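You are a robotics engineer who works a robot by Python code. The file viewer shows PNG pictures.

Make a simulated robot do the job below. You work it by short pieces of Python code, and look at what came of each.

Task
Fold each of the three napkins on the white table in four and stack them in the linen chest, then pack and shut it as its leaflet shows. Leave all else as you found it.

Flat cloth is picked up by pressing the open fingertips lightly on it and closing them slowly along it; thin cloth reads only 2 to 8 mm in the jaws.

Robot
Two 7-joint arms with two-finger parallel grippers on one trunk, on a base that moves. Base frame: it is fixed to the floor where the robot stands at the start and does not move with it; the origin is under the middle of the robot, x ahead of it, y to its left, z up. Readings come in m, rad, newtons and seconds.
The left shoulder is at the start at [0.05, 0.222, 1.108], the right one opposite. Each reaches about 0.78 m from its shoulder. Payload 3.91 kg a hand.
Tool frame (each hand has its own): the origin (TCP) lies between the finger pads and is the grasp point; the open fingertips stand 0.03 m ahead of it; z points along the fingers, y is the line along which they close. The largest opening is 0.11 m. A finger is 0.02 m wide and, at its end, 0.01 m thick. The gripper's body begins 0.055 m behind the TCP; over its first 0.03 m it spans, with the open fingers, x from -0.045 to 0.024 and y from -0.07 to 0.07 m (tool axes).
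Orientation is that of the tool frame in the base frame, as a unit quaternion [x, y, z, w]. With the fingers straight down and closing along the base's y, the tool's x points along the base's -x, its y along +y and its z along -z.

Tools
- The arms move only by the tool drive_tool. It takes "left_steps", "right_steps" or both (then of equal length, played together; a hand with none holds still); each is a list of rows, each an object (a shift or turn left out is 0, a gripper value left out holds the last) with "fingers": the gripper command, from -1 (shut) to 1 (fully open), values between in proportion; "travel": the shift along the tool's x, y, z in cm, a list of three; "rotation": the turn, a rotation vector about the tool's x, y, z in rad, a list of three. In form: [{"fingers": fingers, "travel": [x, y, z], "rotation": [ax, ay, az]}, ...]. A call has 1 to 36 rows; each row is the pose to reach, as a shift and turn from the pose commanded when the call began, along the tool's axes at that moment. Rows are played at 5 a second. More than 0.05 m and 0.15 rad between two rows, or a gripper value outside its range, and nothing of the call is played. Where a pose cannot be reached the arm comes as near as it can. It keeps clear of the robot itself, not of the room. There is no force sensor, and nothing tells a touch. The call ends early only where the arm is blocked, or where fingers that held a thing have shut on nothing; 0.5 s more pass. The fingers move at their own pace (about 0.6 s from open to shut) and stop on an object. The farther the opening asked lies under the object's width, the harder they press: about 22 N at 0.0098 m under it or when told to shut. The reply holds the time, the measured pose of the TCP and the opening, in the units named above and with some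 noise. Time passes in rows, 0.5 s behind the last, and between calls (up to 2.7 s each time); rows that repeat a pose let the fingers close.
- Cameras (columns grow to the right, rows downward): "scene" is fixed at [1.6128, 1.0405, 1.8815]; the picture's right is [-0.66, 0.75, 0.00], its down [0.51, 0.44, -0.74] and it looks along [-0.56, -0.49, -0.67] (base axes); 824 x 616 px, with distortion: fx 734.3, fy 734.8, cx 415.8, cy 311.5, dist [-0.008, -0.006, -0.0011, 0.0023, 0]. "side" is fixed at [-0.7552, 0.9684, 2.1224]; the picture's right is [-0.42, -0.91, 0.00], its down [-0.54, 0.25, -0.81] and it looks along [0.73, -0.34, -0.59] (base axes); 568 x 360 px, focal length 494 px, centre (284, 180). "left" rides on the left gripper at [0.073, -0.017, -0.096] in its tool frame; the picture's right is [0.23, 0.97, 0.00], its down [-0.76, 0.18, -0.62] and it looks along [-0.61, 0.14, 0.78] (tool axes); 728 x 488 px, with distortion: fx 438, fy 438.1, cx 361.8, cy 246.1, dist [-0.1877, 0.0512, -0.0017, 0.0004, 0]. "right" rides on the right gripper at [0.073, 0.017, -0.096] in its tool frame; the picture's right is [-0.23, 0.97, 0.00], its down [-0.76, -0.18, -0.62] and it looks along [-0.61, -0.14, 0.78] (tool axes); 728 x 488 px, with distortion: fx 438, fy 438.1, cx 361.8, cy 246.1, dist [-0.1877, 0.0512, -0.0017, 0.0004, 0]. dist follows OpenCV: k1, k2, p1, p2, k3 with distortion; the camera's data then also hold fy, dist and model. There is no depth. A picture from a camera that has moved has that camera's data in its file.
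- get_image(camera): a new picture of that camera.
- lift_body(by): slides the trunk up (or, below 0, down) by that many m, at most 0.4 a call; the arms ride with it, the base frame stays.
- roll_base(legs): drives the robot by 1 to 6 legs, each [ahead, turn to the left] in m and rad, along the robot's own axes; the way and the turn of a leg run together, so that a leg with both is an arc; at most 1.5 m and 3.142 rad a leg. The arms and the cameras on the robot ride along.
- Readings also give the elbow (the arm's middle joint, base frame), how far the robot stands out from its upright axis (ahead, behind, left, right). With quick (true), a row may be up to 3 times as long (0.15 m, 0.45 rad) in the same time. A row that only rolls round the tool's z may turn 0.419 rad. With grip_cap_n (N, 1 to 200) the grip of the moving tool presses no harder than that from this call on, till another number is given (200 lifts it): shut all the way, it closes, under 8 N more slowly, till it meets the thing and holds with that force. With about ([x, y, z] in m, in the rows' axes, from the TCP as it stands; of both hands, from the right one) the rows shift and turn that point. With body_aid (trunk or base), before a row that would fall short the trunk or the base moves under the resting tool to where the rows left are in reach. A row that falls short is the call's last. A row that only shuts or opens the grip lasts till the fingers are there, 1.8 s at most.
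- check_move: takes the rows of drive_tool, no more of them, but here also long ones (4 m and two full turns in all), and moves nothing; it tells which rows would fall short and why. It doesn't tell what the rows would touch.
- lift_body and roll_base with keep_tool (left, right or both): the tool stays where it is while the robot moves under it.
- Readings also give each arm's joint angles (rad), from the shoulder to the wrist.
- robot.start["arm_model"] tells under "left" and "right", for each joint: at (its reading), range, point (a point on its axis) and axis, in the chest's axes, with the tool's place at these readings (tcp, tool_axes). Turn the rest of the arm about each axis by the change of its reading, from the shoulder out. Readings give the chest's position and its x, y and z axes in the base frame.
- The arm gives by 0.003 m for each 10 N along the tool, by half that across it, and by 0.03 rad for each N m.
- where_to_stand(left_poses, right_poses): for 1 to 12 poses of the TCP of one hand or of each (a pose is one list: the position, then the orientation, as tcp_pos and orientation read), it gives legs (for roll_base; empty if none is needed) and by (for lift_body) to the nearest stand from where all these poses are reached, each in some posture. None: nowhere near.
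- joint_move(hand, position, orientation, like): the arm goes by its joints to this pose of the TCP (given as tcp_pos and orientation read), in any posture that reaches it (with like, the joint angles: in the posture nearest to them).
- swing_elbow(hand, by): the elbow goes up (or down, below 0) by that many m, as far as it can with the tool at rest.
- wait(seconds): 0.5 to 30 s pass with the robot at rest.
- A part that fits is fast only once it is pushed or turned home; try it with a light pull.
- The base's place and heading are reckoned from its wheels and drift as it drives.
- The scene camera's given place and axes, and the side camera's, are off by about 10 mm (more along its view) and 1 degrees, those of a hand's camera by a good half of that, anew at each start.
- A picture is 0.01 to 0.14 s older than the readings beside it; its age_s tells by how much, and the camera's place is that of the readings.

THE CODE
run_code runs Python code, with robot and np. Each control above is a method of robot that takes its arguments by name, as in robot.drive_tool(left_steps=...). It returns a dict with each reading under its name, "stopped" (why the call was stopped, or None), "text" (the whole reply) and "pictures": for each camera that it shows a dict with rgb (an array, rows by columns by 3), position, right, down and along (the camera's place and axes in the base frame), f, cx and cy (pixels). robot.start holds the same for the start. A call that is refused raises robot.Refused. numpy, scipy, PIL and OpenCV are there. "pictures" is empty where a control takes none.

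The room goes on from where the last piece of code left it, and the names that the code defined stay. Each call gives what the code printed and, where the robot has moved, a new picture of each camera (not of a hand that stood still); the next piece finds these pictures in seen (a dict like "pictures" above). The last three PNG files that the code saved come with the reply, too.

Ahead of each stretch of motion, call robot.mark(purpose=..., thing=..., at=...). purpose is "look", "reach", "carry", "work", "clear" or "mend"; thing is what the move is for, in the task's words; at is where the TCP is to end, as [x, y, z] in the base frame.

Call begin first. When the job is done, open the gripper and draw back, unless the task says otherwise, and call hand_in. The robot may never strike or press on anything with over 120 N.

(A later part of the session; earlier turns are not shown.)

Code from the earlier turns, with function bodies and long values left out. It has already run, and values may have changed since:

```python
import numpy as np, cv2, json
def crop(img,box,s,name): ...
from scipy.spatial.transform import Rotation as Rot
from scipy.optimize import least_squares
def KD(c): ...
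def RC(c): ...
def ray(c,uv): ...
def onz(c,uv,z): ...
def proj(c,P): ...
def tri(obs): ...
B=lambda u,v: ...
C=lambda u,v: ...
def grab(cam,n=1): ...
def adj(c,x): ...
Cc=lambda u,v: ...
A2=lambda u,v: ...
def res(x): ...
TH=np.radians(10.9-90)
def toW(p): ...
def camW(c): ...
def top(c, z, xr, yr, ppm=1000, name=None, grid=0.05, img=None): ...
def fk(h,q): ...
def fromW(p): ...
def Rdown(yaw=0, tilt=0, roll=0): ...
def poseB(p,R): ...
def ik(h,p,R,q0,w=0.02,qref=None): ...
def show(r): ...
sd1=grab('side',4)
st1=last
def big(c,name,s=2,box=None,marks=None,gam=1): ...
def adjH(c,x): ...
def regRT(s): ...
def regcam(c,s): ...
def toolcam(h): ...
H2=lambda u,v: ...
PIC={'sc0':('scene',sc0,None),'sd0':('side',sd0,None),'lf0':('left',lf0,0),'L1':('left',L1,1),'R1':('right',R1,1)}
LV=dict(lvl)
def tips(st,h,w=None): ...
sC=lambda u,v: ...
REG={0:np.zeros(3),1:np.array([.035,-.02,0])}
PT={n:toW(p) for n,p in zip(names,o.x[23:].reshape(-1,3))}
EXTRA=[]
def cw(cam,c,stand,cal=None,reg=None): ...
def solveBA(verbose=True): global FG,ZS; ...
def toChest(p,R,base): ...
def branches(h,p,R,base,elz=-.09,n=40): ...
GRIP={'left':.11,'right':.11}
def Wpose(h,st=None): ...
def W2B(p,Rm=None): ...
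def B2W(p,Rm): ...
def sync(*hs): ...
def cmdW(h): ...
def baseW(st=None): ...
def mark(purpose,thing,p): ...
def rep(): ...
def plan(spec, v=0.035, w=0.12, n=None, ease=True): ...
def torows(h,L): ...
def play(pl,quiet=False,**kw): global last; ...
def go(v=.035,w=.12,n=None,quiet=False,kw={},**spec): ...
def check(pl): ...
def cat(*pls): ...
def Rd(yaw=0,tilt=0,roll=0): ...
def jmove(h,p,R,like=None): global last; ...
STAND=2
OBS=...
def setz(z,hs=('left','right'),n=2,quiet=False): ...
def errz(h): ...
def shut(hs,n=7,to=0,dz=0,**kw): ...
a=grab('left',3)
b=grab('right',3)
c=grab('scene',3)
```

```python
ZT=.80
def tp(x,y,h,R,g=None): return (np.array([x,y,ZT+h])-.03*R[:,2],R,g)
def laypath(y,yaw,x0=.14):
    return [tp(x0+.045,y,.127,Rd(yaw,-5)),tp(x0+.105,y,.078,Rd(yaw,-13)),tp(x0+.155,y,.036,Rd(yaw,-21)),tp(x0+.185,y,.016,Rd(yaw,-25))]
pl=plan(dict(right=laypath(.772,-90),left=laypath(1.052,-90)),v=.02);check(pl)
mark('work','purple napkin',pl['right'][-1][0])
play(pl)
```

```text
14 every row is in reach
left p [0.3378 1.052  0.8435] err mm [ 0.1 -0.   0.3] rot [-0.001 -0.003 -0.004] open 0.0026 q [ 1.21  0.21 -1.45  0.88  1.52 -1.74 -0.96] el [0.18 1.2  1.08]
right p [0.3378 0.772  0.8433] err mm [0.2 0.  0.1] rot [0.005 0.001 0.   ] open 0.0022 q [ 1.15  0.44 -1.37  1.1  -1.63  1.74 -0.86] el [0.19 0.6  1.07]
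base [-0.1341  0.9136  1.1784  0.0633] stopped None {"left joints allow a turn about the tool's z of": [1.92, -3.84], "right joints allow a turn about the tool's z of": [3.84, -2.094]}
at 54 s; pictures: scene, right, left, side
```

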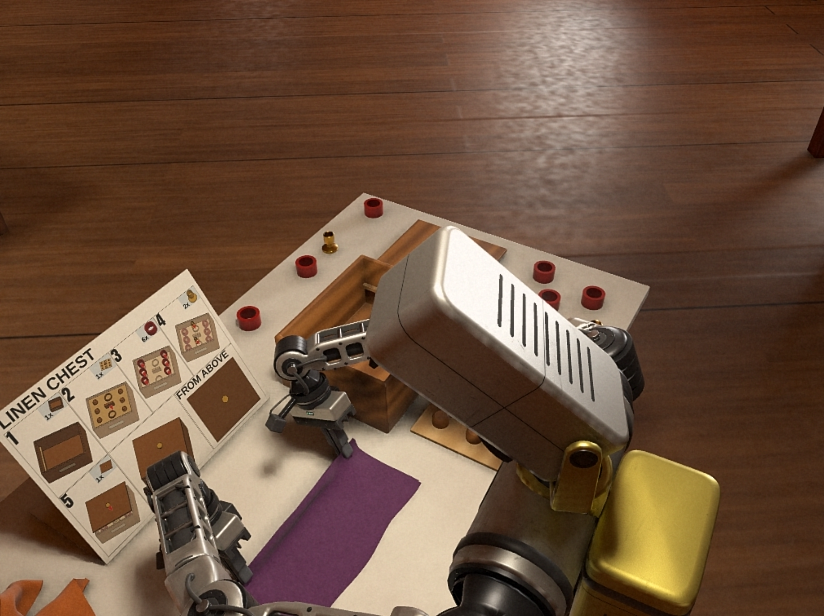

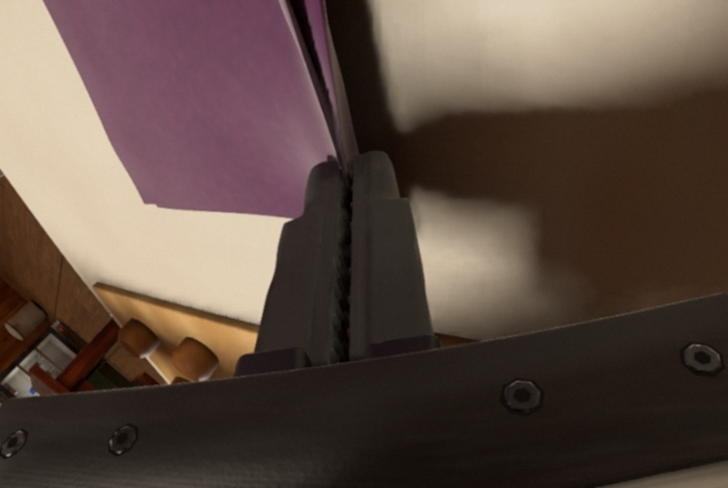

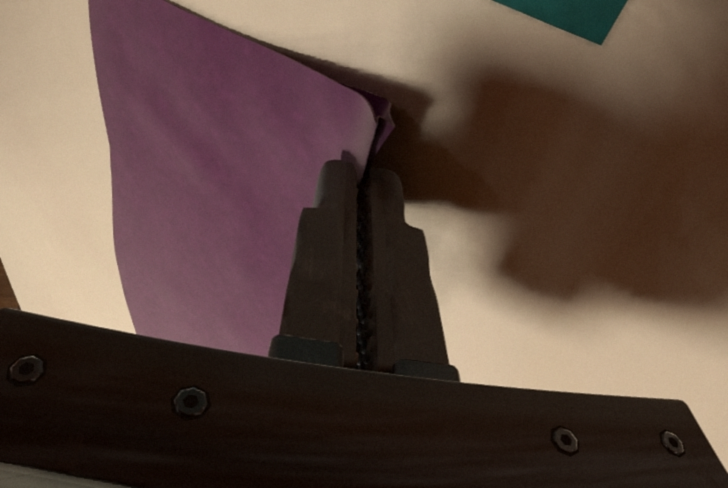

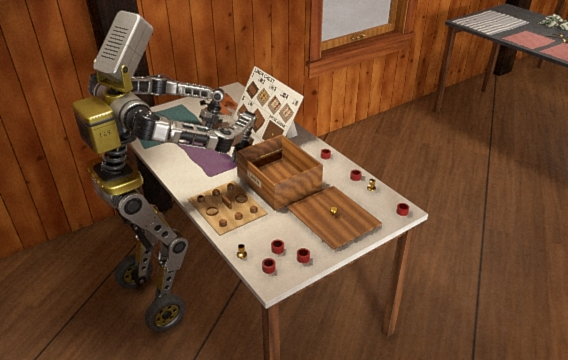

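```python
mark('clear','purple napkin',(.25,.74,1.02))
def rel(h,y2,yaw):
    p,R=cmdW(h)
    return [(p+[.006,0,.003],R,.02),(p+[.016,0,.016],R,.035),(p+[.02,0,.06],Rd(yaw,-18),.04),((.25,y2,1.02),Rd(yaw),.04)]
go(v=[.004,.008,.025,.04],right=rel('right',.74,-90),left=rel('left',1.08,-90))
def look(h,z,xr,yr,ppm=2000,name='a.png',n=2,gam=.8,grid=.05):
    c=grab(h,n);W=cw(h,c,STAND);top(W,z,xr,yr,ppm,name,grid,img=(255*(c['rgb']/255.)**gam).astype(np.uint8));return W
look('left',.803,(.05,.45),(.7,1.15));look('scene',.803,(.05,.45),(.7,1.15),name='b.png');
```

```text
left p [0.25   1.0808 1.0203] err mm [0.  0.8 0.3] rot [-0.006  0.001  0.003] open 0.04 q [ 1.43  0.72 -1.29  1.98  1.55 -1.78 -0.38] el [0.13 1.33 1.15]
right p [0.2498 0.7401 1.0206] err mm [-0.2  0.1  0.6] rot [ 0.     0.    -0.003] open 0.0396 q [ 1.35  0.91 -1.19  2.1  -1.58  1.82 -0.34] el [0.14 0.48 1.14]
base [-0.1338  0.9137  1.1773  0.0633] stopped None {"left joints allow a turn about the tool's z of": [2.618, -3.316], "right joints allow a turn about the tool's z of": [3.316, -2.618]}
at 56 s; pictures: scene, right, left, side, a.png, b.png
```

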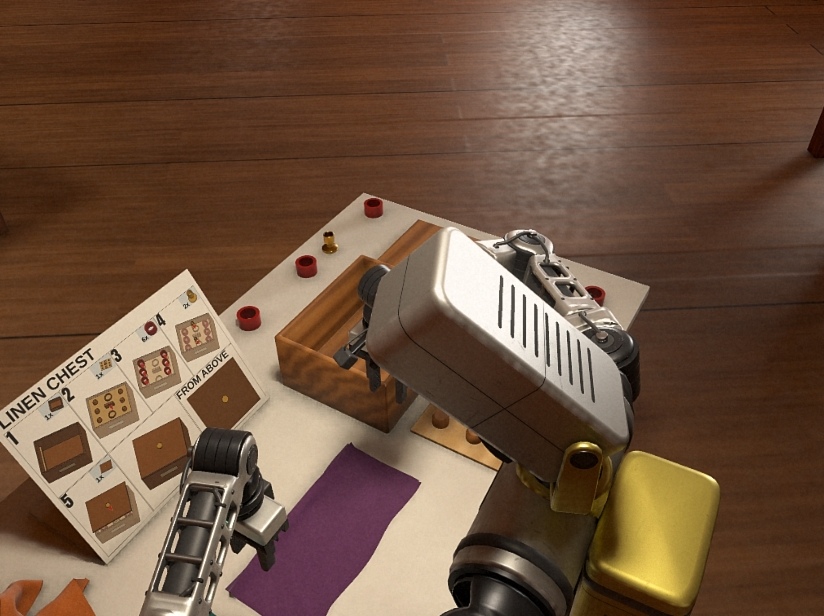

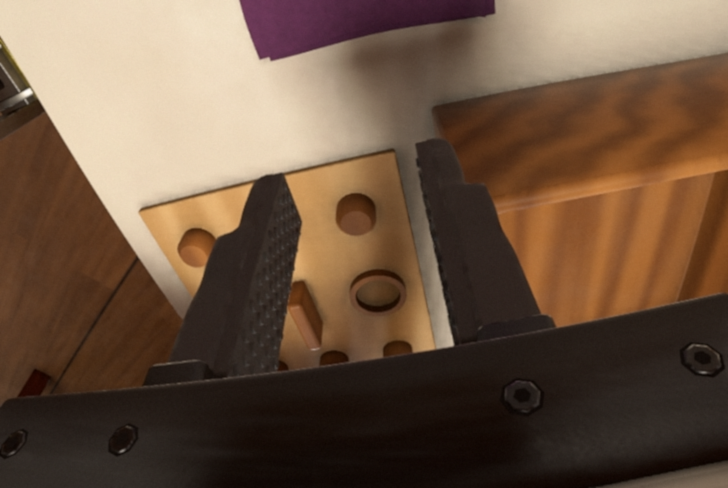

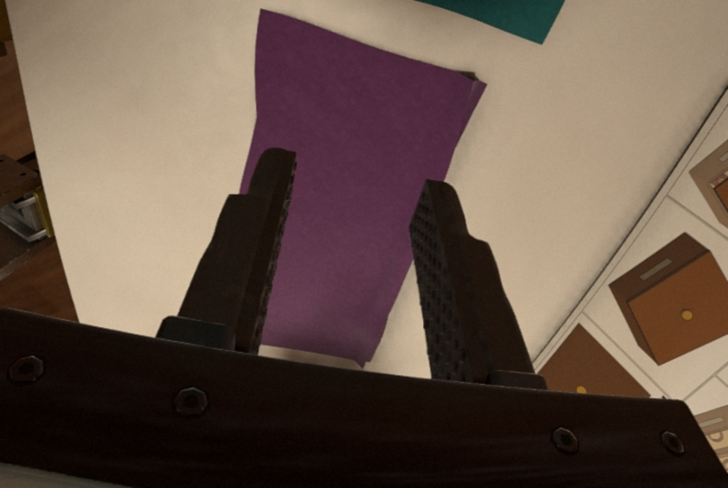

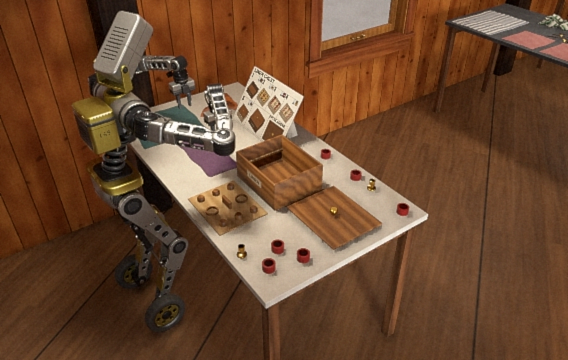

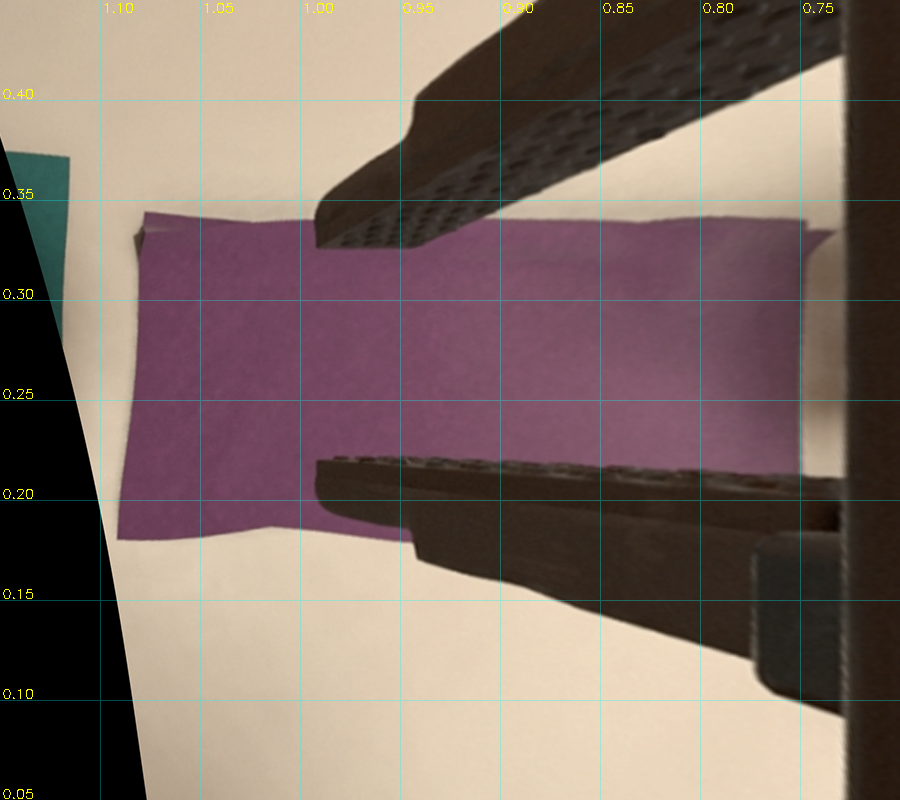

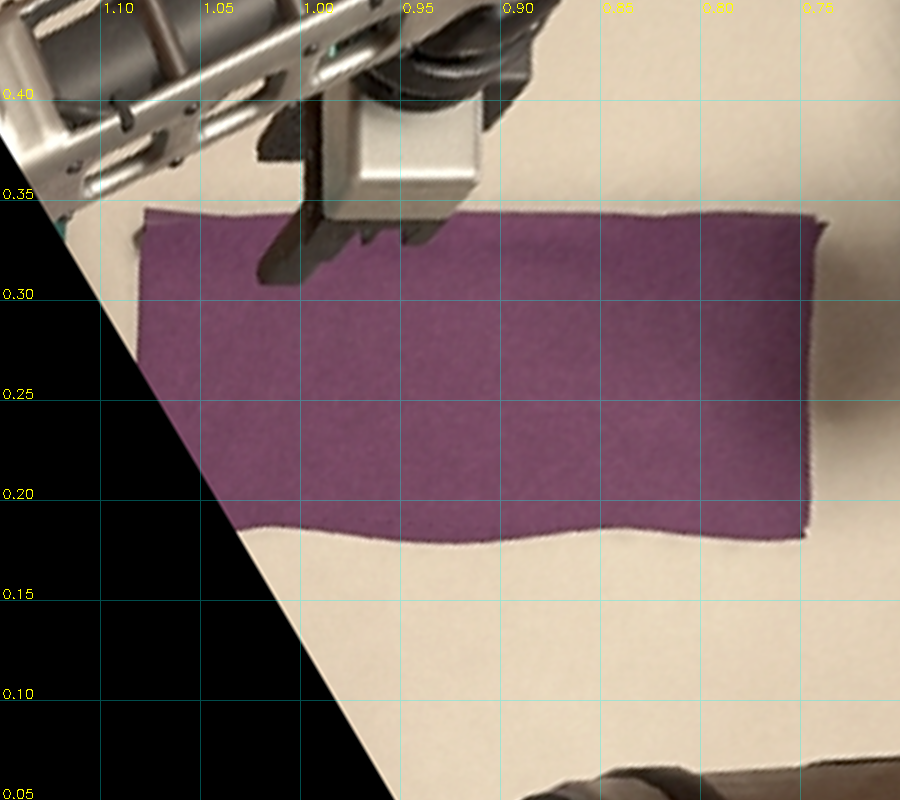

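```python
R3=grab('right',4);L3=grab('left',3);PIC['R3']=('right',R3,2);PIC['L3']=('left',L3,2)
for d,vt in[(.07,0),(.06,0),(.052,0),(.06,8),(.05,8)]:
    pl={'left':[(np.array([.3,1.1,1.0]),Rd(-90),.04)]*2+[(np.array([.3,.915+d,1.0]),Rd(-90,0,-vt),.04)],
        'right':[(np.array([.3,.74,1.0]),Rd(-180),.04),(np.array([.3,.74,1.0]),Rd(-265),.04),(np.array([.3,.915-d,1.0]),Rd(-265,0,vt),.04)]}
    print(d,vt);check(pl)
def evalstand(b,tests):
    b=np.array([b[0],b[1],b[2],np.radians(b[3])]);out=[]
    for nm,h,p,R in tests:
        pc,Rc=toChest(p,R,b);w=pc-.19*Rc[:,2];sh=np.array([.05,.2222*(1 if h=='left' else -1),0])
        out.append((nm,round(float(np.linalg.norm(w-sh)),3)))
    return out
T=[('hiL','left',*tp(.505,.592,.166,Rd(-90,15,-6))[:2]),('hiR','right',*tp(.505,.476,.166,Rd(90,15,6))[:2]),('overL','left',*tp(.40,.592,.31,Rd(-90,15,-6))[:2]),('loL','left',*tp(.345,.592,.055,Rd(-90,0,-6))[:2]),
 ('p2R','right',*tp(.205,.916,0,Rd(0,6))[:2]),('p2L','left',*tp(.32,.916,0,Rd(180,-6))[:2]),('org','left',*tp(.44,1.27,.02,Rd(0,15,12))[:2]),('tray','right',np.array([.416,.534,.89]),Rd(0)),('trayhi','right',np.array([.416,.534,.98]),Rd(0)),('ring','right',np.array([.226,.097,.84]),Rd(0)),('peg','right',np.array([.416,.44,.9]),Rd(0))]
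for b in[(-.11,.68,1.178,-7),(-.11,.70,1.178,-7),(-.11,.68,1.178,-3)]: print(b,evalstand(b,T))
big(R3,'a.png',marks=proj(cw(*PIC['R3']),np.array([PT[n] for n in('trayFL','trayFR','chFLb','chFL')])))
```

```text
0.07 0
3 every row is in reach
0.06 0
3 every row is in reach
0.052 0
3 every row is in reach
0.06 8
3 every row is in reach
0.05 8
3 every row is in reach
(-0.11, 0.68, 1.178, -7) [('hiL', 0.557), ('hiR', 0.536), ('overL', 0.49), ('loL', 0.482), ('p2R', 0.559), ('p2L', 0.409), ('org', 0.553), ('tray', 0.519), ('trayhi', 0.51), ('ring', 0.497), ('peg', 0.511)]
(-0.11, 0.7, 1.178, -7) [('hiL', 0.567), ('hiR', 0.536), ('overL', 0.502), ('loL', 0.494), ('p2R', 0.542), ('p2L', 0.409), ('org', 0.541), ('tray', 0.516), ('trayhi', 0.507), ('ring', 0.512), ('peg', 0.512)]
(-0.11, 0.68, 1.178, -3) [('hiL', 0.572), ('hiR', 0.52), ('overL', 0.505), ('loL', 0.496), ('p2R', 0.549), ('p2L', 0.423), ('org', 0.562), ('tray', 0.504), ('trayhi', 0.494), ('ring', 0.489), ('peg', 0.496)]
at 56 s; pictures: scene, side, a.png
```

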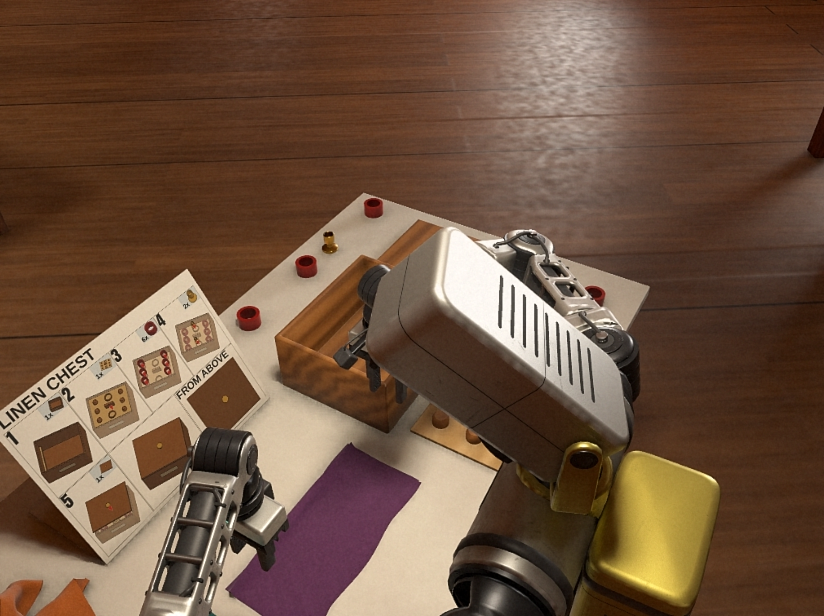

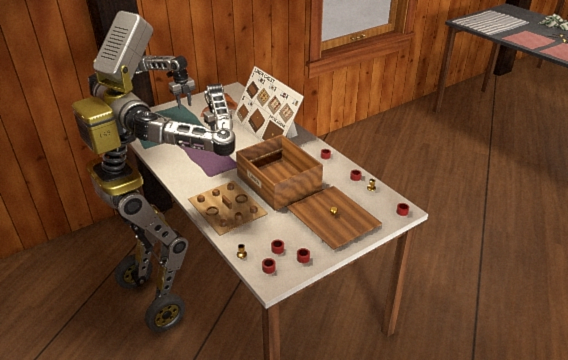

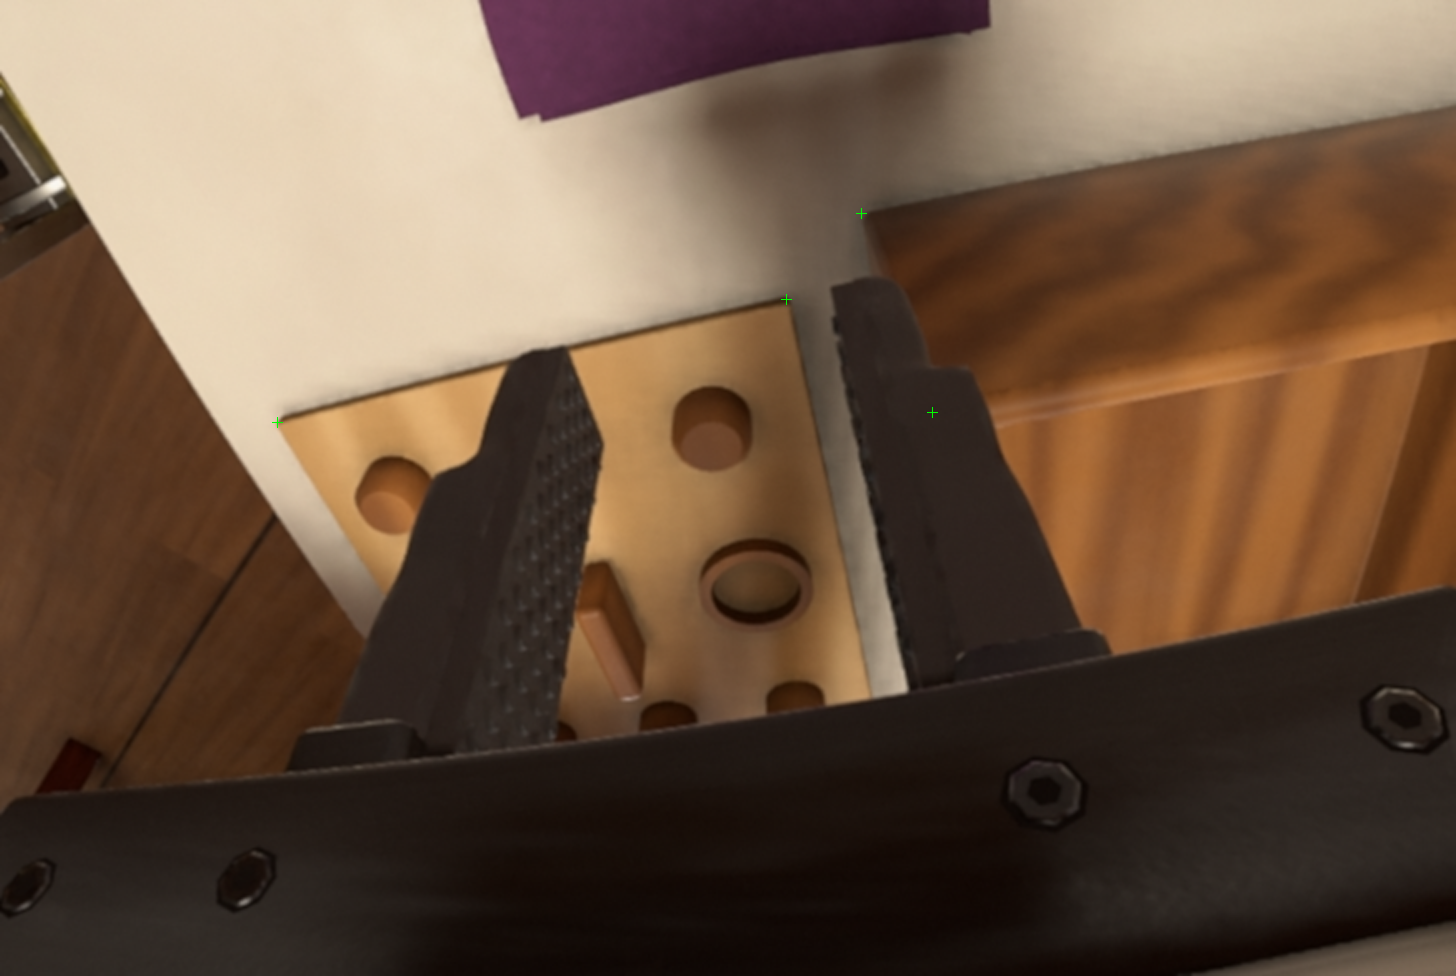

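```python
OBS+=[('R3','trayFL',H2(278,422),.8),('R3','trayFR',H2(788,301),.8),('R3','chFLb',H2(863,214),1)]
def integ(b,legs):
    x,y,th=b
    for d,a in legs:
        if abs(a)<1e-6: x+=d*np.cos(th);y+=d*np.sin(th)
        else: x+=d/a*(np.sin(th+a)-np.sin(th));y-=d/a*(np.cos(th+a)-np.cos(th))
        th+=a
    return np.array([x,y,th])
b0=baseW()[[0,1,3]];goal=np.array([-.115,.69,np.radians(-6)])
f=lambda v:[[v[0],.9],[0,v[1]],[v[2],.25]]
v=least_squares(lambda v:integ(b0,f(v))-goal,[-.3,-1.2,.3]).x;legs=[[float(a),float(b)] for a,b in f(v)];print(legs)
mark('reach','purple napkin',(.32,.916,.95))
last=robot.roll_base(legs=legs);REG[3]=REG[2].copy();STAND=3;sync();rep()
```

```text
[[-0.32647316091488415, 0.9], [0.0, -1.3180245410715519], [0.3024444307121304, 0.25]]
left p [0.2847 0.7604 1.0197] err mm [0. 0. 0.] rot [0. 0. 0.] open 0.04 q [ 1.43  0.72 -1.3   1.98  1.55 -1.78 -0.38] el [0.22 1.03 1.15]
right p [0.2147 0.428  1.0202] err mm [0. 0. 0.] rot [0. 0. 0.] open 0.0396 q [ 1.35  0.91 -1.19  2.11 -1.59  1.82 -0.34] el [0.05 0.2  1.14]
base [-0.1254  0.6765  1.1774 -0.1467] stopped None {}
at 64 s; pictures: scene, right, left, side
```

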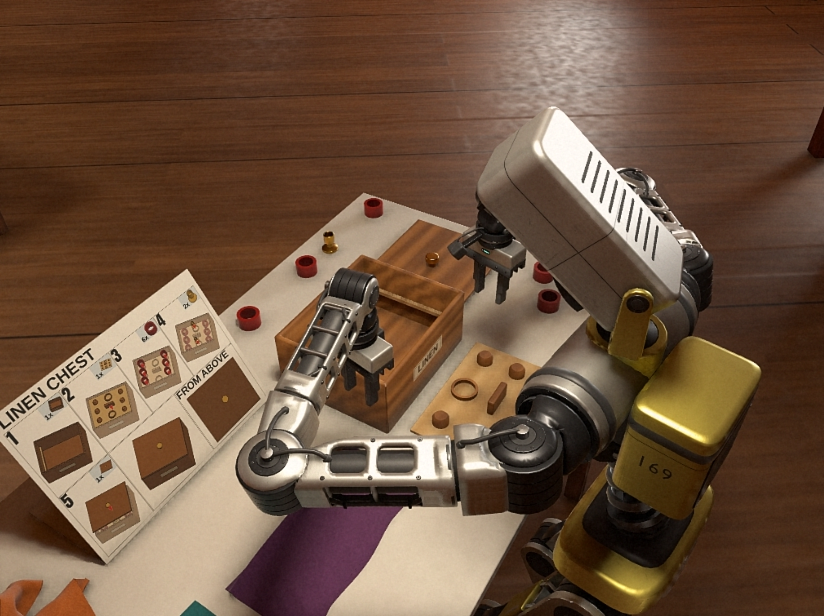

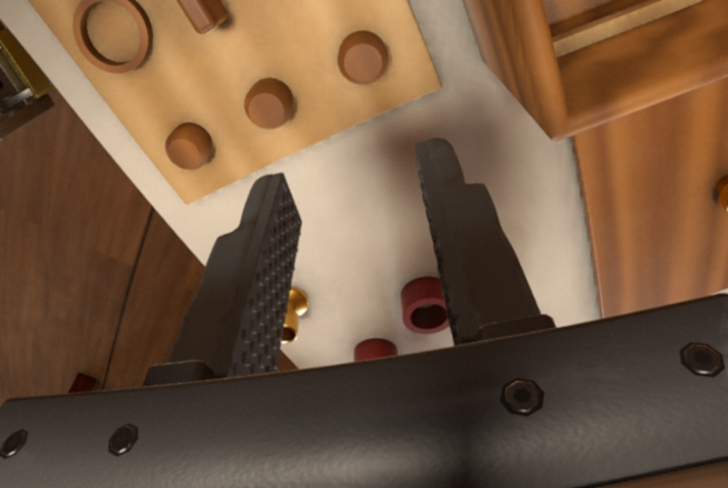

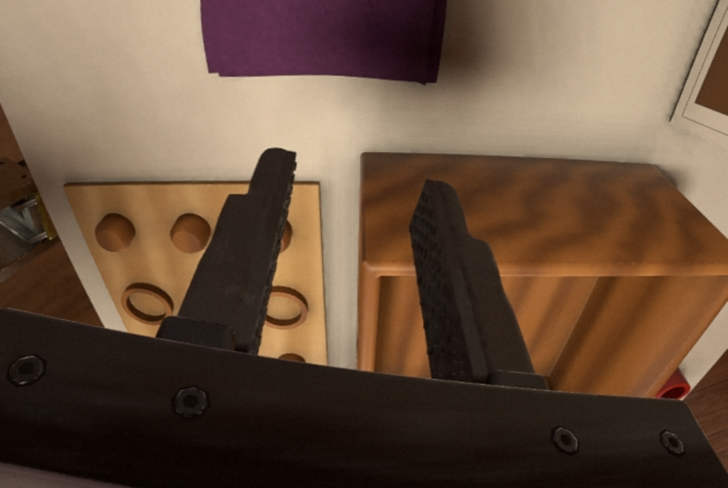

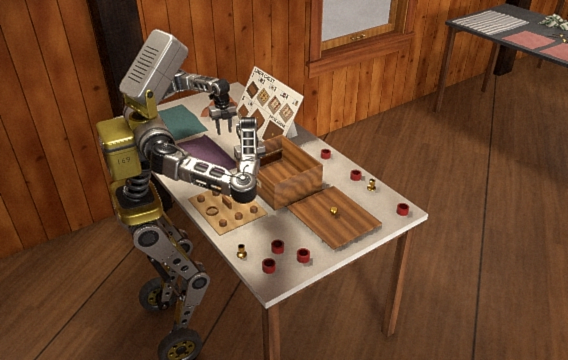

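```python
L4=grab('left',4);R4=grab('right',4);PIC['L4']=('left',L4,3);PIC['R4']=('right',R4,3)
big(L4,'a.png',gam=.8,marks=proj(cw(*PIC['L4']),np.array([PT[n] for n in('trayFL','trayFR','chFLb','chFL')])))
big(R4,'b.png',marks=proj(cw(*PIC['R4']),np.array([PT[n] for n in('trayNL','trayNR','chNLb','chNL','r3')])))
```

```text
at 64 s; pictures: a.png, b.png
```

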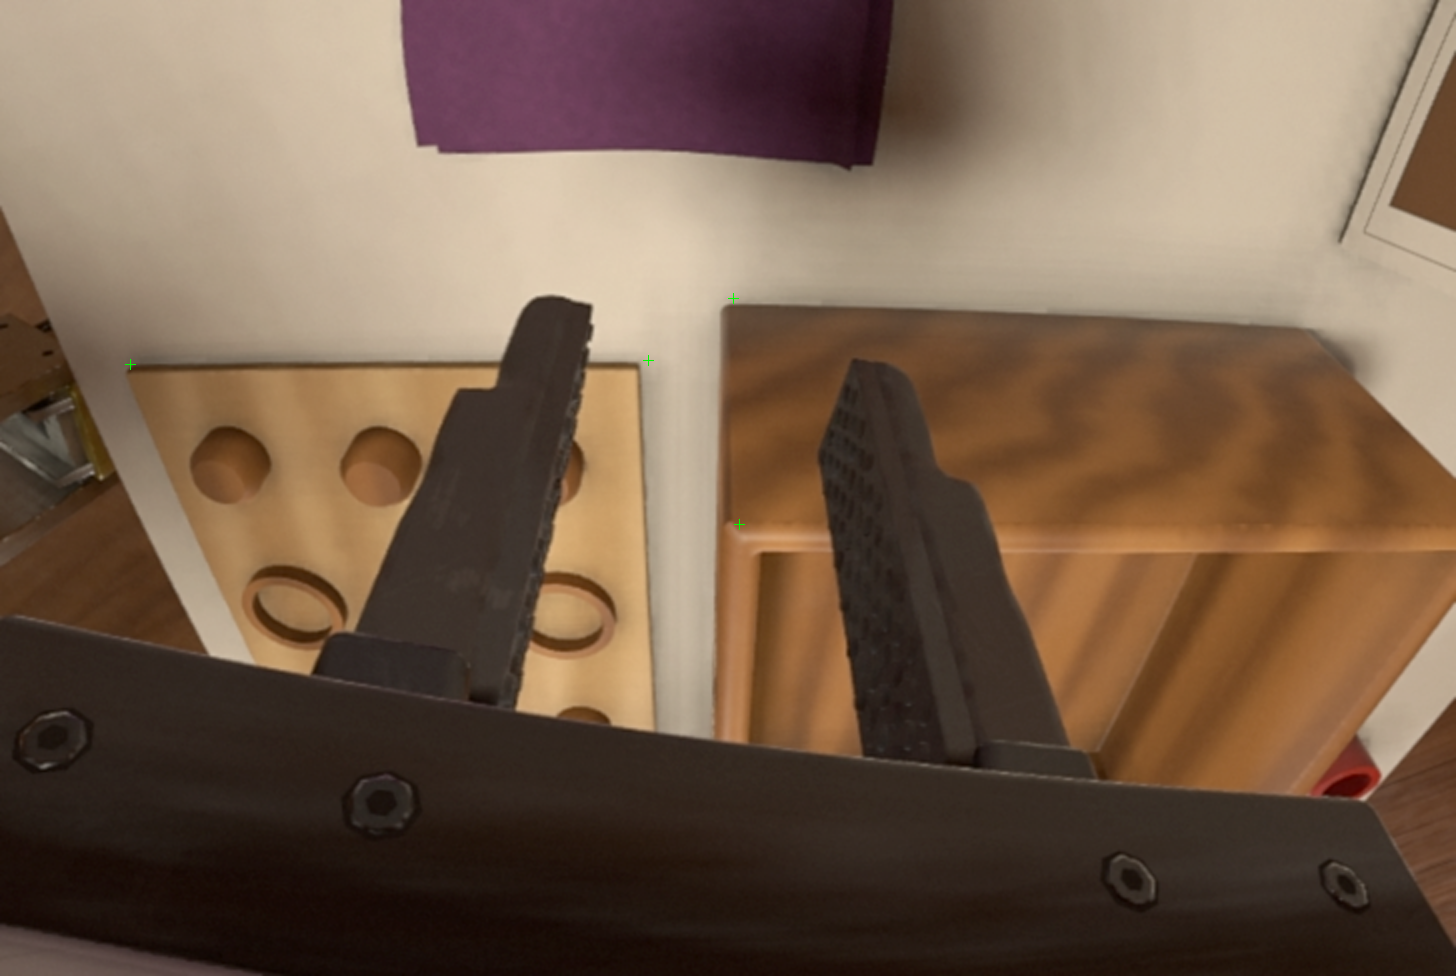

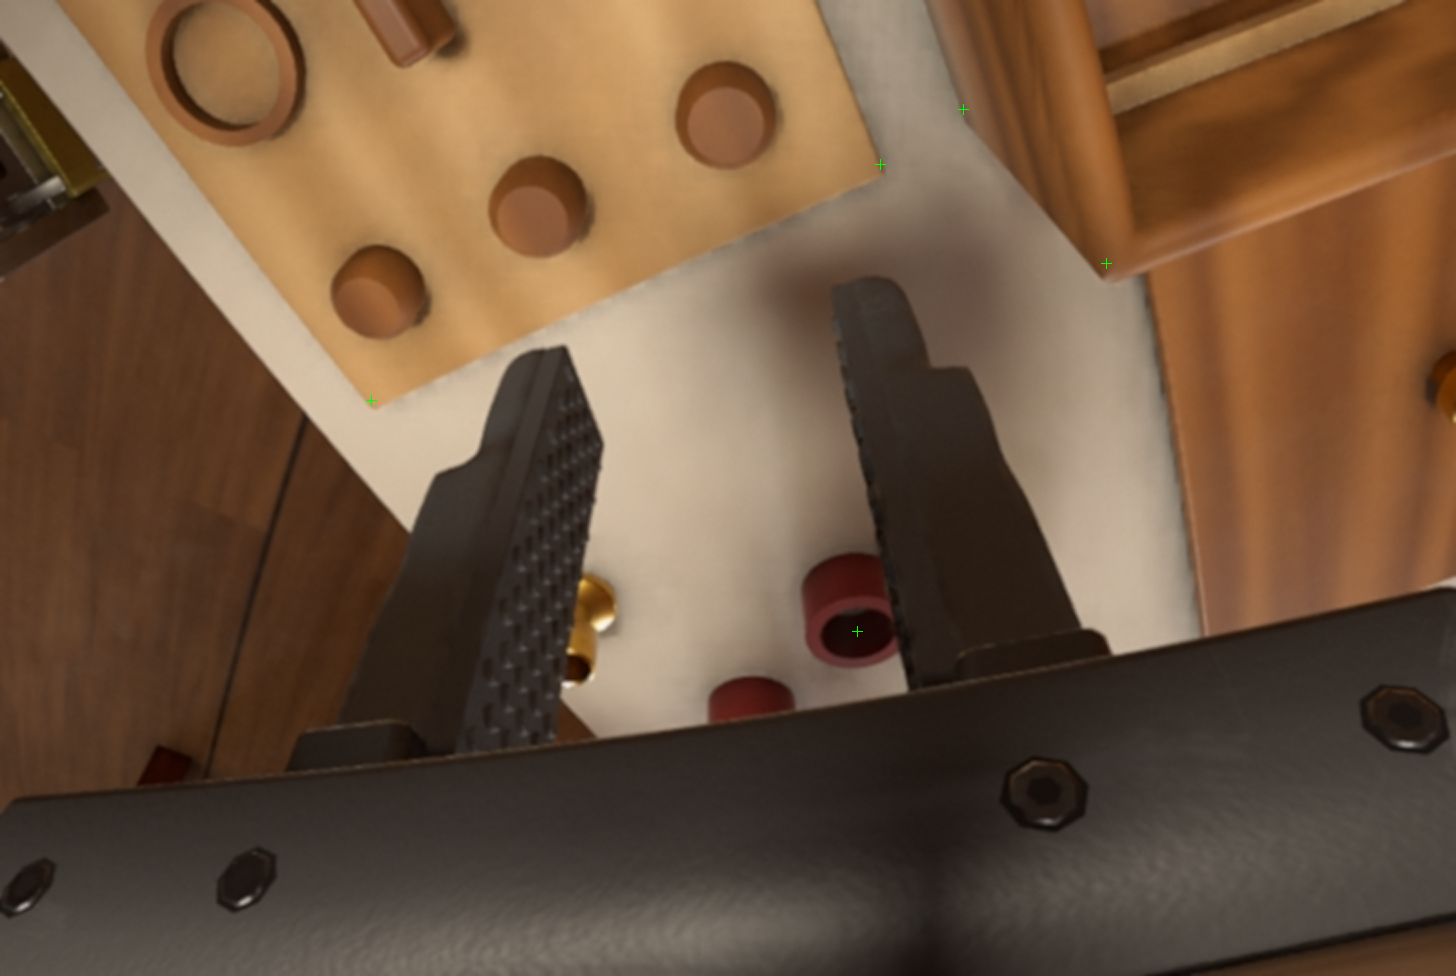

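```python
OBS+=[('L4','trayFL',H2(129,371),.8),('L4','trayFR',H2(639,369),.8),('L4','chFLb',H2(724,305),1),('L4','chFRb',H2(1312,328),1.2),('L4','chFL',H2(722,528),2.5),('sc0','chFRb',B(190,614),1),
('L4','sA',H2(417,146),.7),('L4','sB',H2(439,153),.7),('L4','sC',H2(874,164),.7),('R3','sA',H2(519,119),.7),('R3','sB',H2(541,122),.7),('R3','sC',H2(990,26),.7),
('R4','trayNL',H2(374,410),.8),('R4','trayNR',H2(886,174),.8),('R4','chNLb',H2(966,121),1.5),('R4','chNL',H2(1111,284),2),('R4','r3',H2(857,632),1.5)]
LV['chFRb']=0
EXTRA.append(lambda P,zs,reg,cs:(zs[3]-.8010)/.0008)
solveBA();rep()
for n in PT: print(n,PT[n])
def sim(h,L,q=None,base=None,pr=True,elz=None):
    q=np.array(last[h+'_joint angles']) if q is None else np.array(q);base=baseW() if base is None else base
    for p,R,*_ in L:
        pc,Rc=toChest(p,R,base);q,e,er,el=ik(h,pc,Rc,q)
        if pr: print(h,np.round(p,3),q.round(2),round(e,4),round(er,3),(Rot.from_euler('z',base[3]).apply(el)+base[:3]).round(2))
    return q
print(branches('right',*tp(.203,.916,0,Rd(0,5))[:2],baseW(),n=15))
```

```text
sc0 {'chFLb': (0.4, 1.0), 'chFRb': (-1.4, -0.7)} rms 0.44
sd0 {'tblNL': (0.0, -1.5), 'trayNR': (1.2, -0.1), 'chFR': (0.8, -0.3), 'tealNR': (1.1, 0.1), 'r1': (0.3, 1.0), 'lidNL': (-1.0, -0.3)} rms 0.5
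lf0 {} rms 0.55
L1 {} rms 0.18
R1 {'chNL': (-1.2, 3.0)} rms 0.91
L2 {} rms 0.3
R2 {} rms 0.52
R3 {} rms 0.16
L4 {} rms 0.61
R4 {} rms 0.76
kn sc0 0 [-1.6263  2.2709]
fing left [ 0.5 -1.8 -0.   0.8 -1.1  0.1  0.1 -0.2]
fing right [-0.  -0.3 -0.1 -0.6  0.3  0.9  1.6  0.1]
cost 42.32857654766154 
CAL {'scene': array([-0.0011, -0.0059, -0.0102, -0.0112,  0.0044,  0.0021]), 'side': array([ 0.0004, -0.0004,  0.0009,  0.0035,  0.0077,  0.0059]), 'left': array([ 0.0003, -0.0014,  0.0056, -0.    , -0.0063, -0.0008]), 'right': array([ 0.0028,  0.0011,  0.0092, -0.0079, -0.    , -0.0019])} 
REG {0: array([0., 0., 0.]), 1: array([ 0.0324, -0.023 , -0.0052]), 2: array([ 0.0322, -0.0219, -0.0065]), 3: array([ 0.0358, -0.0189, -0.0128])} 
ZS [0.7987 0.8031 0.9327 0.801  0.831 ] FG [0.0094 0.0548 0.0281]
sd [0.0046 0.0041 0.003  0.0022 0.0025 0.0022 0.0048 0.0047 0.0049 0.0022 0.0025 0.0027 0.0005 0.0011 0.001  0.0028 0.0026 0.002  0.0005 0.0011 0.001  0.0032
 0.0027 0.002  0.0019 0.0021 0.0033 0.002  0.0021 0.0033 0.0022 0.0021 0.0036 0.0011 0.0012 0.0013 0.0007 0.0013]
left p [0.2888 0.7642 1.0197] err mm [0. 0. 0.] rot [0. 0. 0.] open 0.04 q [ 1.43  0.72 -1.3   1.98  1.55 -1.78 -0.38] el [0.22 1.04 1.15]
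right p [0.2163 0.4323 1.0202] err mm [0. 0. 0.] rot [0. 0. 0.] open 0.0396 q [ 1.35  0.91 -1.19  2.11 -1.59  1.82 -0.34] el [0.05 0.21 1.14]
base [-0.1219  0.6834  1.1774 -0.1542] stopped None {}
tblNL [-0.002   0.0017  0.7985]
tblNR [0.7958 0.0044 0.7986]
trayNL [0.0312 0.3807 0.8033]
trayFL [0.0315 0.6568 0.8029]
trayFR [0.2582 0.6569 0.8031]
trayNR [0.2587 0.3796 0.803 ]
chFL [0.2912 0.683  0.9327]
chNL [0.2929 0.3834 0.9326]
chNR [0.5412 0.3869 0.9327]
chFR [0.541  0.6822 0.9327]
purNL [0.0454 0.7451 0.8013]
purFR [0.3758 1.0901 0.801 ]
tealNR [0.3733 1.1154 0.8009]
r1 [0.2264 0.0975 0.8308]
r2 [0.0954 0.1291 0.831 ]
r3 [0.1751 0.1921 0.831 ]
r4 [0.7175 0.0752 0.8311]
r5 [0.7188 0.3638 0.8311]
r6 [0.7171 0.5743 0.8311]
leafTR [0.6886 0.7249 1.0649]
lidNL [0.3372 0.061  0.8146]
chFLb [0.292  0.6832 0.7987]
chNLb [0.2921 0.3848 0.7987]
tFL [0.0485 1.4775 0.801 ]
tFR [0.3869 1.4572 0.8009]
flBR [0.5329 0.3939 0.807 ]
knob [0.4756 0.1887 0.8246]
ldR [0.5366 0.3911 0.8615]
lidBR [0.5885 0.0608 0.8162]
purNR [0.3848 0.7489 0.8009]
chFRb [0.5449 0.6831 0.7987]
sA [0.1814 0.7474 0.8005]
sB [0.1875 0.7433 0.7961]
sC [0.3444 0.7412 0.8007]
[]
at 64 s; pictures: none, as the robot has not moved
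```

```python
SDW=cw('side',sd1,None)
R_,t_=regRT(REG[1]);b1=np.r_[R_@np.array(st1['chest position'])+t_,st1['robot x, y, heading'][2]-TH+REG[1][2]]
def legpt(uv,y):
    Rz=Rot.from_euler('z',b1[3]).as_matrix();o=Rz.T@(SDW['position']-np.r_[b1[:2],0]);d=Rz.T@ray(SDW,uv)[0]
    return o+d*(y-o[1])/d[1]
for y in(-.17,-.2):
    print(y,[legpt(sC(*uv),y).round(3) for uv in[(294,857),(492,1018),(452,1298),(345,825),(400,905),(335,755)]])
for hd in(14,18,22):
    b=baseW();b[3]=np.radians(hd);print('heading',hd)
    q=sim('right',[(np.array([.3,.75,1.0]),Rd(-120)),(np.array([.32,.85,.95]),Rd(-160))],base=b,pr=False)
    sim('right',[tp(.32,.916,0,Rd(-180,3))],q,b)
    sim('left',[(np.array([.2,.95,.95]),Rd(-45)),tp(.203,.916,0,Rd(0,12))],None,b)
b=baseW()
q=sim('right',[(np.array([.3,.45,1.1]),Rd(y)) for y in(-130,-180,-230,-270)],pr=False)
sim('right',[tp(.40,.476,.31,Rd(90,15,5)),tp(.505,.476,.166,Rd(90,18,5)),tp(.345,.476,.055,Rd(90,0,5))],q)
sim('left',[tp(.40,.592,.31,Rd(-90,15,-5)),tp(.505,.592,.166,Rd(-90,18,-5)),tp(.345,.592,.055,Rd(-90,0,-5))]);
```

```text
-0.17 [array([-0.055, -0.17 ,  0.809]), array([ 0.114, -0.17 ,  0.473]), array([-0.009, -0.17 ,  0.056]), array([ 0.003, -0.17 ,  0.821]), array([ 0.04, -0.17,  0.69]), array([ 0.01 , -0.17 ,  0.909])]
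-0.2 [array([-0.063, -0.2  ,  0.833]), array([ 0.104, -0.2  ,  0.503]), array([-0.017, -0.2  ,  0.094]), array([-0.006, -0.2  ,  0.845]), array([ 0.03 , -0.2  ,  0.717]), array([ 0.001, -0.2  ,  0.931])]
heading 14
right [0.318 0.916 0.83 ] [ 1.17 -0.34 -1.45  0.64 -2.05  1.4   1.24] 0.0 0.0 [0.2  0.65 1.07]
left [0.2  0.95 0.95] [ 1.26  0.87 -1.34  2.08  1.39 -1.65  0.14] 0.0 0.0 [0.01 1.17 1.12]
left [0.197 0.916 0.829] [ 0.86  0.81 -1.37  2.09  0.82 -1.42  1.02] 0.0 0.0 [-0.01  1.15  1.04]
heading 18
right [0.318 0.916 0.83 ] [ 1.16 -0.2  -1.43  0.81 -2.07  1.43  1.33] 0.0 0.0 [0.22 0.64 1.06]
left [0.2  0.95 0.95] [ 1.28  0.77 -1.35  2.01  1.38 -1.67  0.11] 0.0 0.0 [0.01 1.16 1.12]
left [0.197 0.916 0.829] [ 0.88  0.72 -1.37  2.04  0.83 -1.43  0.97] 0.0 0.0 [-0.02  1.14  1.03]
heading 22
right [0.318 0.916 0.83 ] [ 1.14 -0.08 -1.41  0.94 -2.08  1.46  1.4 ] 0.0 0.0 [0.24 0.64 1.06]
left [0.2  0.95 0.95] [ 1.29  0.67 -1.37  1.94  1.38 -1.68  0.07] 0.0 0.0 [-0.    1.15  1.11]
left [0.197 0.916 0.829] [ 0.9   0.64 -1.38  1.98  0.83 -1.45  0.91] 0.0 0.0 [-0.03  1.13  1.02]
right [0.392 0.473 1.139] [ 1.65  0.5  -1.19  1.41 -1.69  1.74  2.29] 0.0 0.0 [0.14 0.29 1.2 ]
right [0.496 0.473 0.994] [ 1.45  0.28 -1.32  0.91 -1.85  1.36  2.01] 0.0 0.0 [0.17 0.35 1.15]
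right [0.345 0.473 0.885] [ 1.24  0.56 -1.41  1.46 -1.78  1.46  2.3 ] 0.0 0.0 [0.12 0.28 1.09]
left [0.392 0.595 1.139] [ 1.73  0.13 -1.3   1.26  1.4  -1.73 -0.33] 0.0 0.0 [0.25 0.87 1.23]
left [0.496 0.595 0.994] [ 1.51  0.01 -1.45  0.81  1.24 -1.37 -0.62] 0.0 0.0 [0.25 0.83 1.16]
left [0.345 0.595 0.885] [ 1.29  0.17 -1.51  1.31  1.32 -1.43 -0.28] 0.0 0.0 [0.25 0.88 1.1 ]
at 64 s; pictures: none, as the robot has not moved
```

```python
def turnto(deg):
    global last,STAND
    last=robot.roll_base(legs=[[0,float(np.radians(deg)-baseW()[3])]]);REG[STAND+1]=REG[STAND].copy();STAND+=1;sync();rep()
mark('reach','purple napkin',(.32,.916,.84))
turnto(16.5)
pl=plan(dict(right=[((.32,.80,1.0),Rd(-140),.055),((.325,.905,.92),Rd(-180),.055),tp(.32,.916,.03,Rd(-180))],
             left=[((.185,.94,.98),Rd(-30,4),.055),((.19,.918,.91),Rd(0,7),.055),tp(.203,.916,.03,Rd(0,7))]),v=[.035,.03,.02]);check(pl)
```

```text
left p [0.2479 0.8801 1.0196] err mm [0. 0. 0.] rot [0. 0. 0.] open 0.04 q [ 1.43  0.72 -1.3   1.98  1.55 -1.78 -0.38] el [0.1  1.12 1.15]
right p [0.275  0.5413 1.0201] err mm [0. 0. 0.] rot [0. 0. 0.] open 0.0396 q [ 1.34  0.91 -1.19  2.11 -1.59  1.82 -0.34] el [0.18 0.28 1.14]
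base [-0.1216  0.6833  1.1773  0.1428] stopped stopped in leg 1: the robot was blocked (the scanner: something stands in the base's way); the commanded pose is now the measured one {'stopped in leg 1': "the robot was blocked (the scanner: something stands in the base's way); the commanded pose is now the measured one"}
18 right hand would fall short: row 15, 16, 17, 18 (row 15: joint 2 at its end (1 is at the shoulder); short by 0.014 m and 0.035 rad; no clear posture reaches the last pose from here; it does with the base 0.2 m ahead and 0.0 to the left; it does with the tool turned by [0.105, -0.506, 0.0] rad about the base axes; with body_aid the robot looks for a place from which the rows are in reach)
at 69 s; pictures: scene, right, left, side
```

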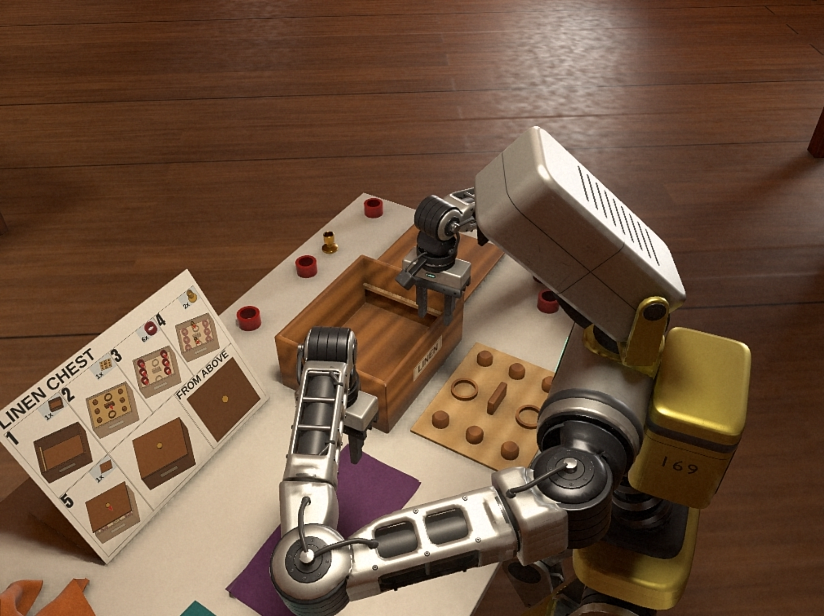

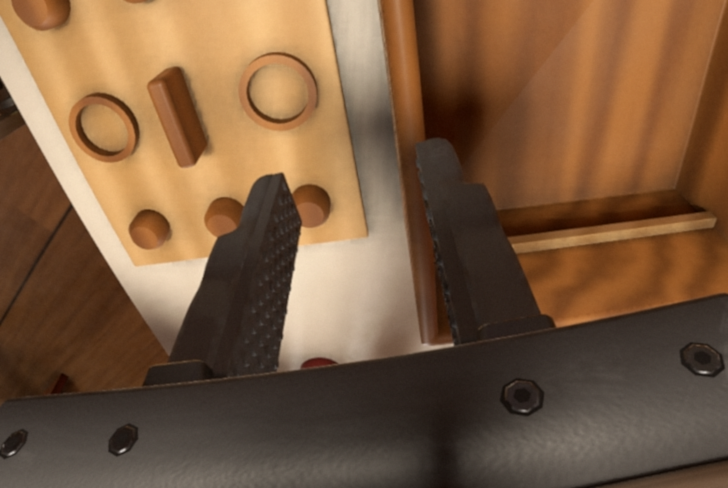

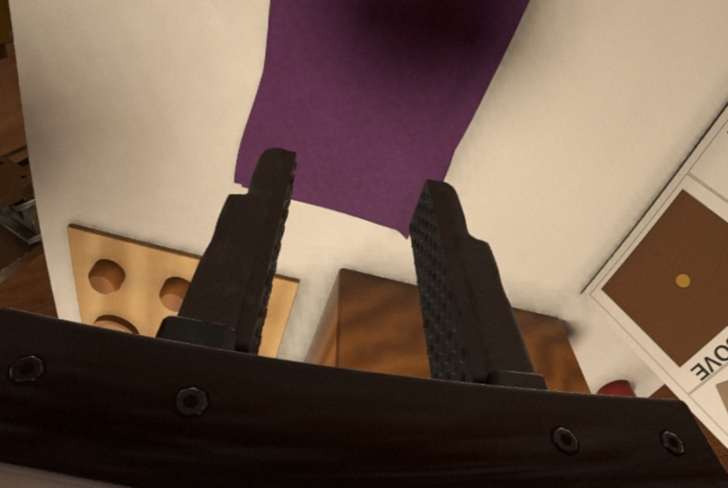

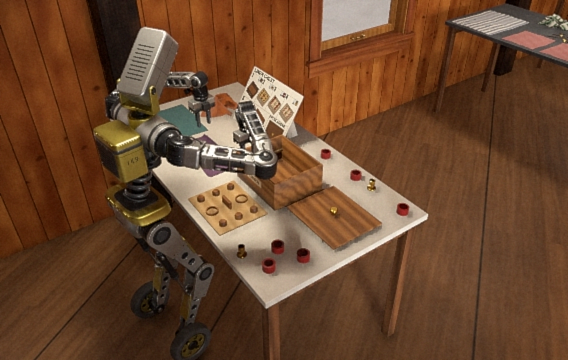

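```python
R5=grab('right',4);L5=grab('left',3);PIC['R5']=('right',R5,STAND);PIC['L5']=('left',L5,STAND)
for by in(.72,.735):
    print('base y',by)
    b=np.array([-.125,by,1.177,np.radians(7)])
    q=sim('right',[(np.array([.3,.75,1.0]),Rd(-120)),(np.array([.32,.85,.95]),Rd(-160))],base=b,pr=False)
    sim('right',[tp(.32,.916,0,Rd(-180,6)),tp(.32,.916,0,Rd(-180,10))],q,b)
    sim('left',[tp(.203,.916,0,Rd(0,14))],None,b)
    b[3]=np.radians(-8)
    sim('left',[tp(.40,.592,.31,Rd(-90,20,-4)),tp(.51,.592,.166,Rd(-90,28,-4)),tp(.43,.592,.1,Rd(-90,15,-4)),tp(.345,.592,.055,Rd(-90,0,-4))],None,b);
big(R5,'a.png',marks=proj(cw(*PIC['R5']),np.array([PT[n] for n in('trayNL','trayNR','chNL','ldR','flBR')])))
```

```text
base y 0.72
right [0.317 0.916 0.83 ] [ 1.15 -0.34 -1.49  0.75 -2.1   1.4   1.25] 0.0 0.0 [0.19 0.65 1.07]
right [0.315 0.916 0.83 ] [ 1.15 -0.32 -1.53  0.84 -2.16  1.39  1.33] 0.0 0.0 [0.19 0.65 1.06]
left [0.196 0.916 0.829] [ 0.71  0.84 -1.26  2.2   0.69 -1.49  1.15] 0.0 0.0 [0.01 1.17 1.02]
left [0.39  0.594 1.138] [ 1.75 -0.01 -1.34  1.16  1.33 -1.69 -0.31] 0.0 0.0 [0.24 0.87 1.24]
left [0.496 0.594 0.992] [ 1.52 -0.1  -1.53  0.78  1.11 -1.26 -0.5 ] 0.0 0.0 [0.24 0.84 1.16]
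left [0.422 0.594 0.929] [ 1.41 -0.03 -1.53  0.99  1.2  -1.35 -0.39] 0.0 0.0 [0.24 0.86 1.13]
left [0.345 0.594 0.885] [ 1.3   0.   -1.51  1.12  1.33 -1.44 -0.32] 0.0 0.0 [0.24 0.87 1.1 ]
base y 0.735
right [0.317 0.916 0.83 ] [ 1.14 -0.27 -1.48  0.87 -2.12  1.42  1.28] 0.0 0.0 [0.19 0.65 1.06]
right [0.315 0.916 0.83 ] [ 1.14 -0.25 -1.52  0.95 -2.18  1.41  1.35] 0.0 0.0 [0.2  0.64 1.06]
left [0.196 0.916 0.829] [ 0.7   0.78 -1.26  2.19  0.67 -1.53  1.17] 0.0 0.0 [0.02 1.18 1.01]
left [0.39  0.594 1.138] [ 1.76 -0.06 -1.35  1.09  1.33 -1.68 -0.32] 0.0 0.0 [0.24 0.87 1.24]
left [0.496 0.594 0.992] [ 1.52 -0.18 -1.54  0.67  1.12 -1.24 -0.53] 0.0 0.0 [0.23 0.84 1.16]
left [0.422 0.594 0.929] [ 1.41 -0.09 -1.54  0.92  1.2  -1.34 -0.4 ] 0.0 0.0 [0.24 0.86 1.13]
left [0.345 0.594 0.885] [ 1.31 -0.06 -1.51  1.04  1.33 -1.43 -0.33] 0.0 0.0 [0.23 0.87 1.1 ]
at 69 s; pictures: a.png
```

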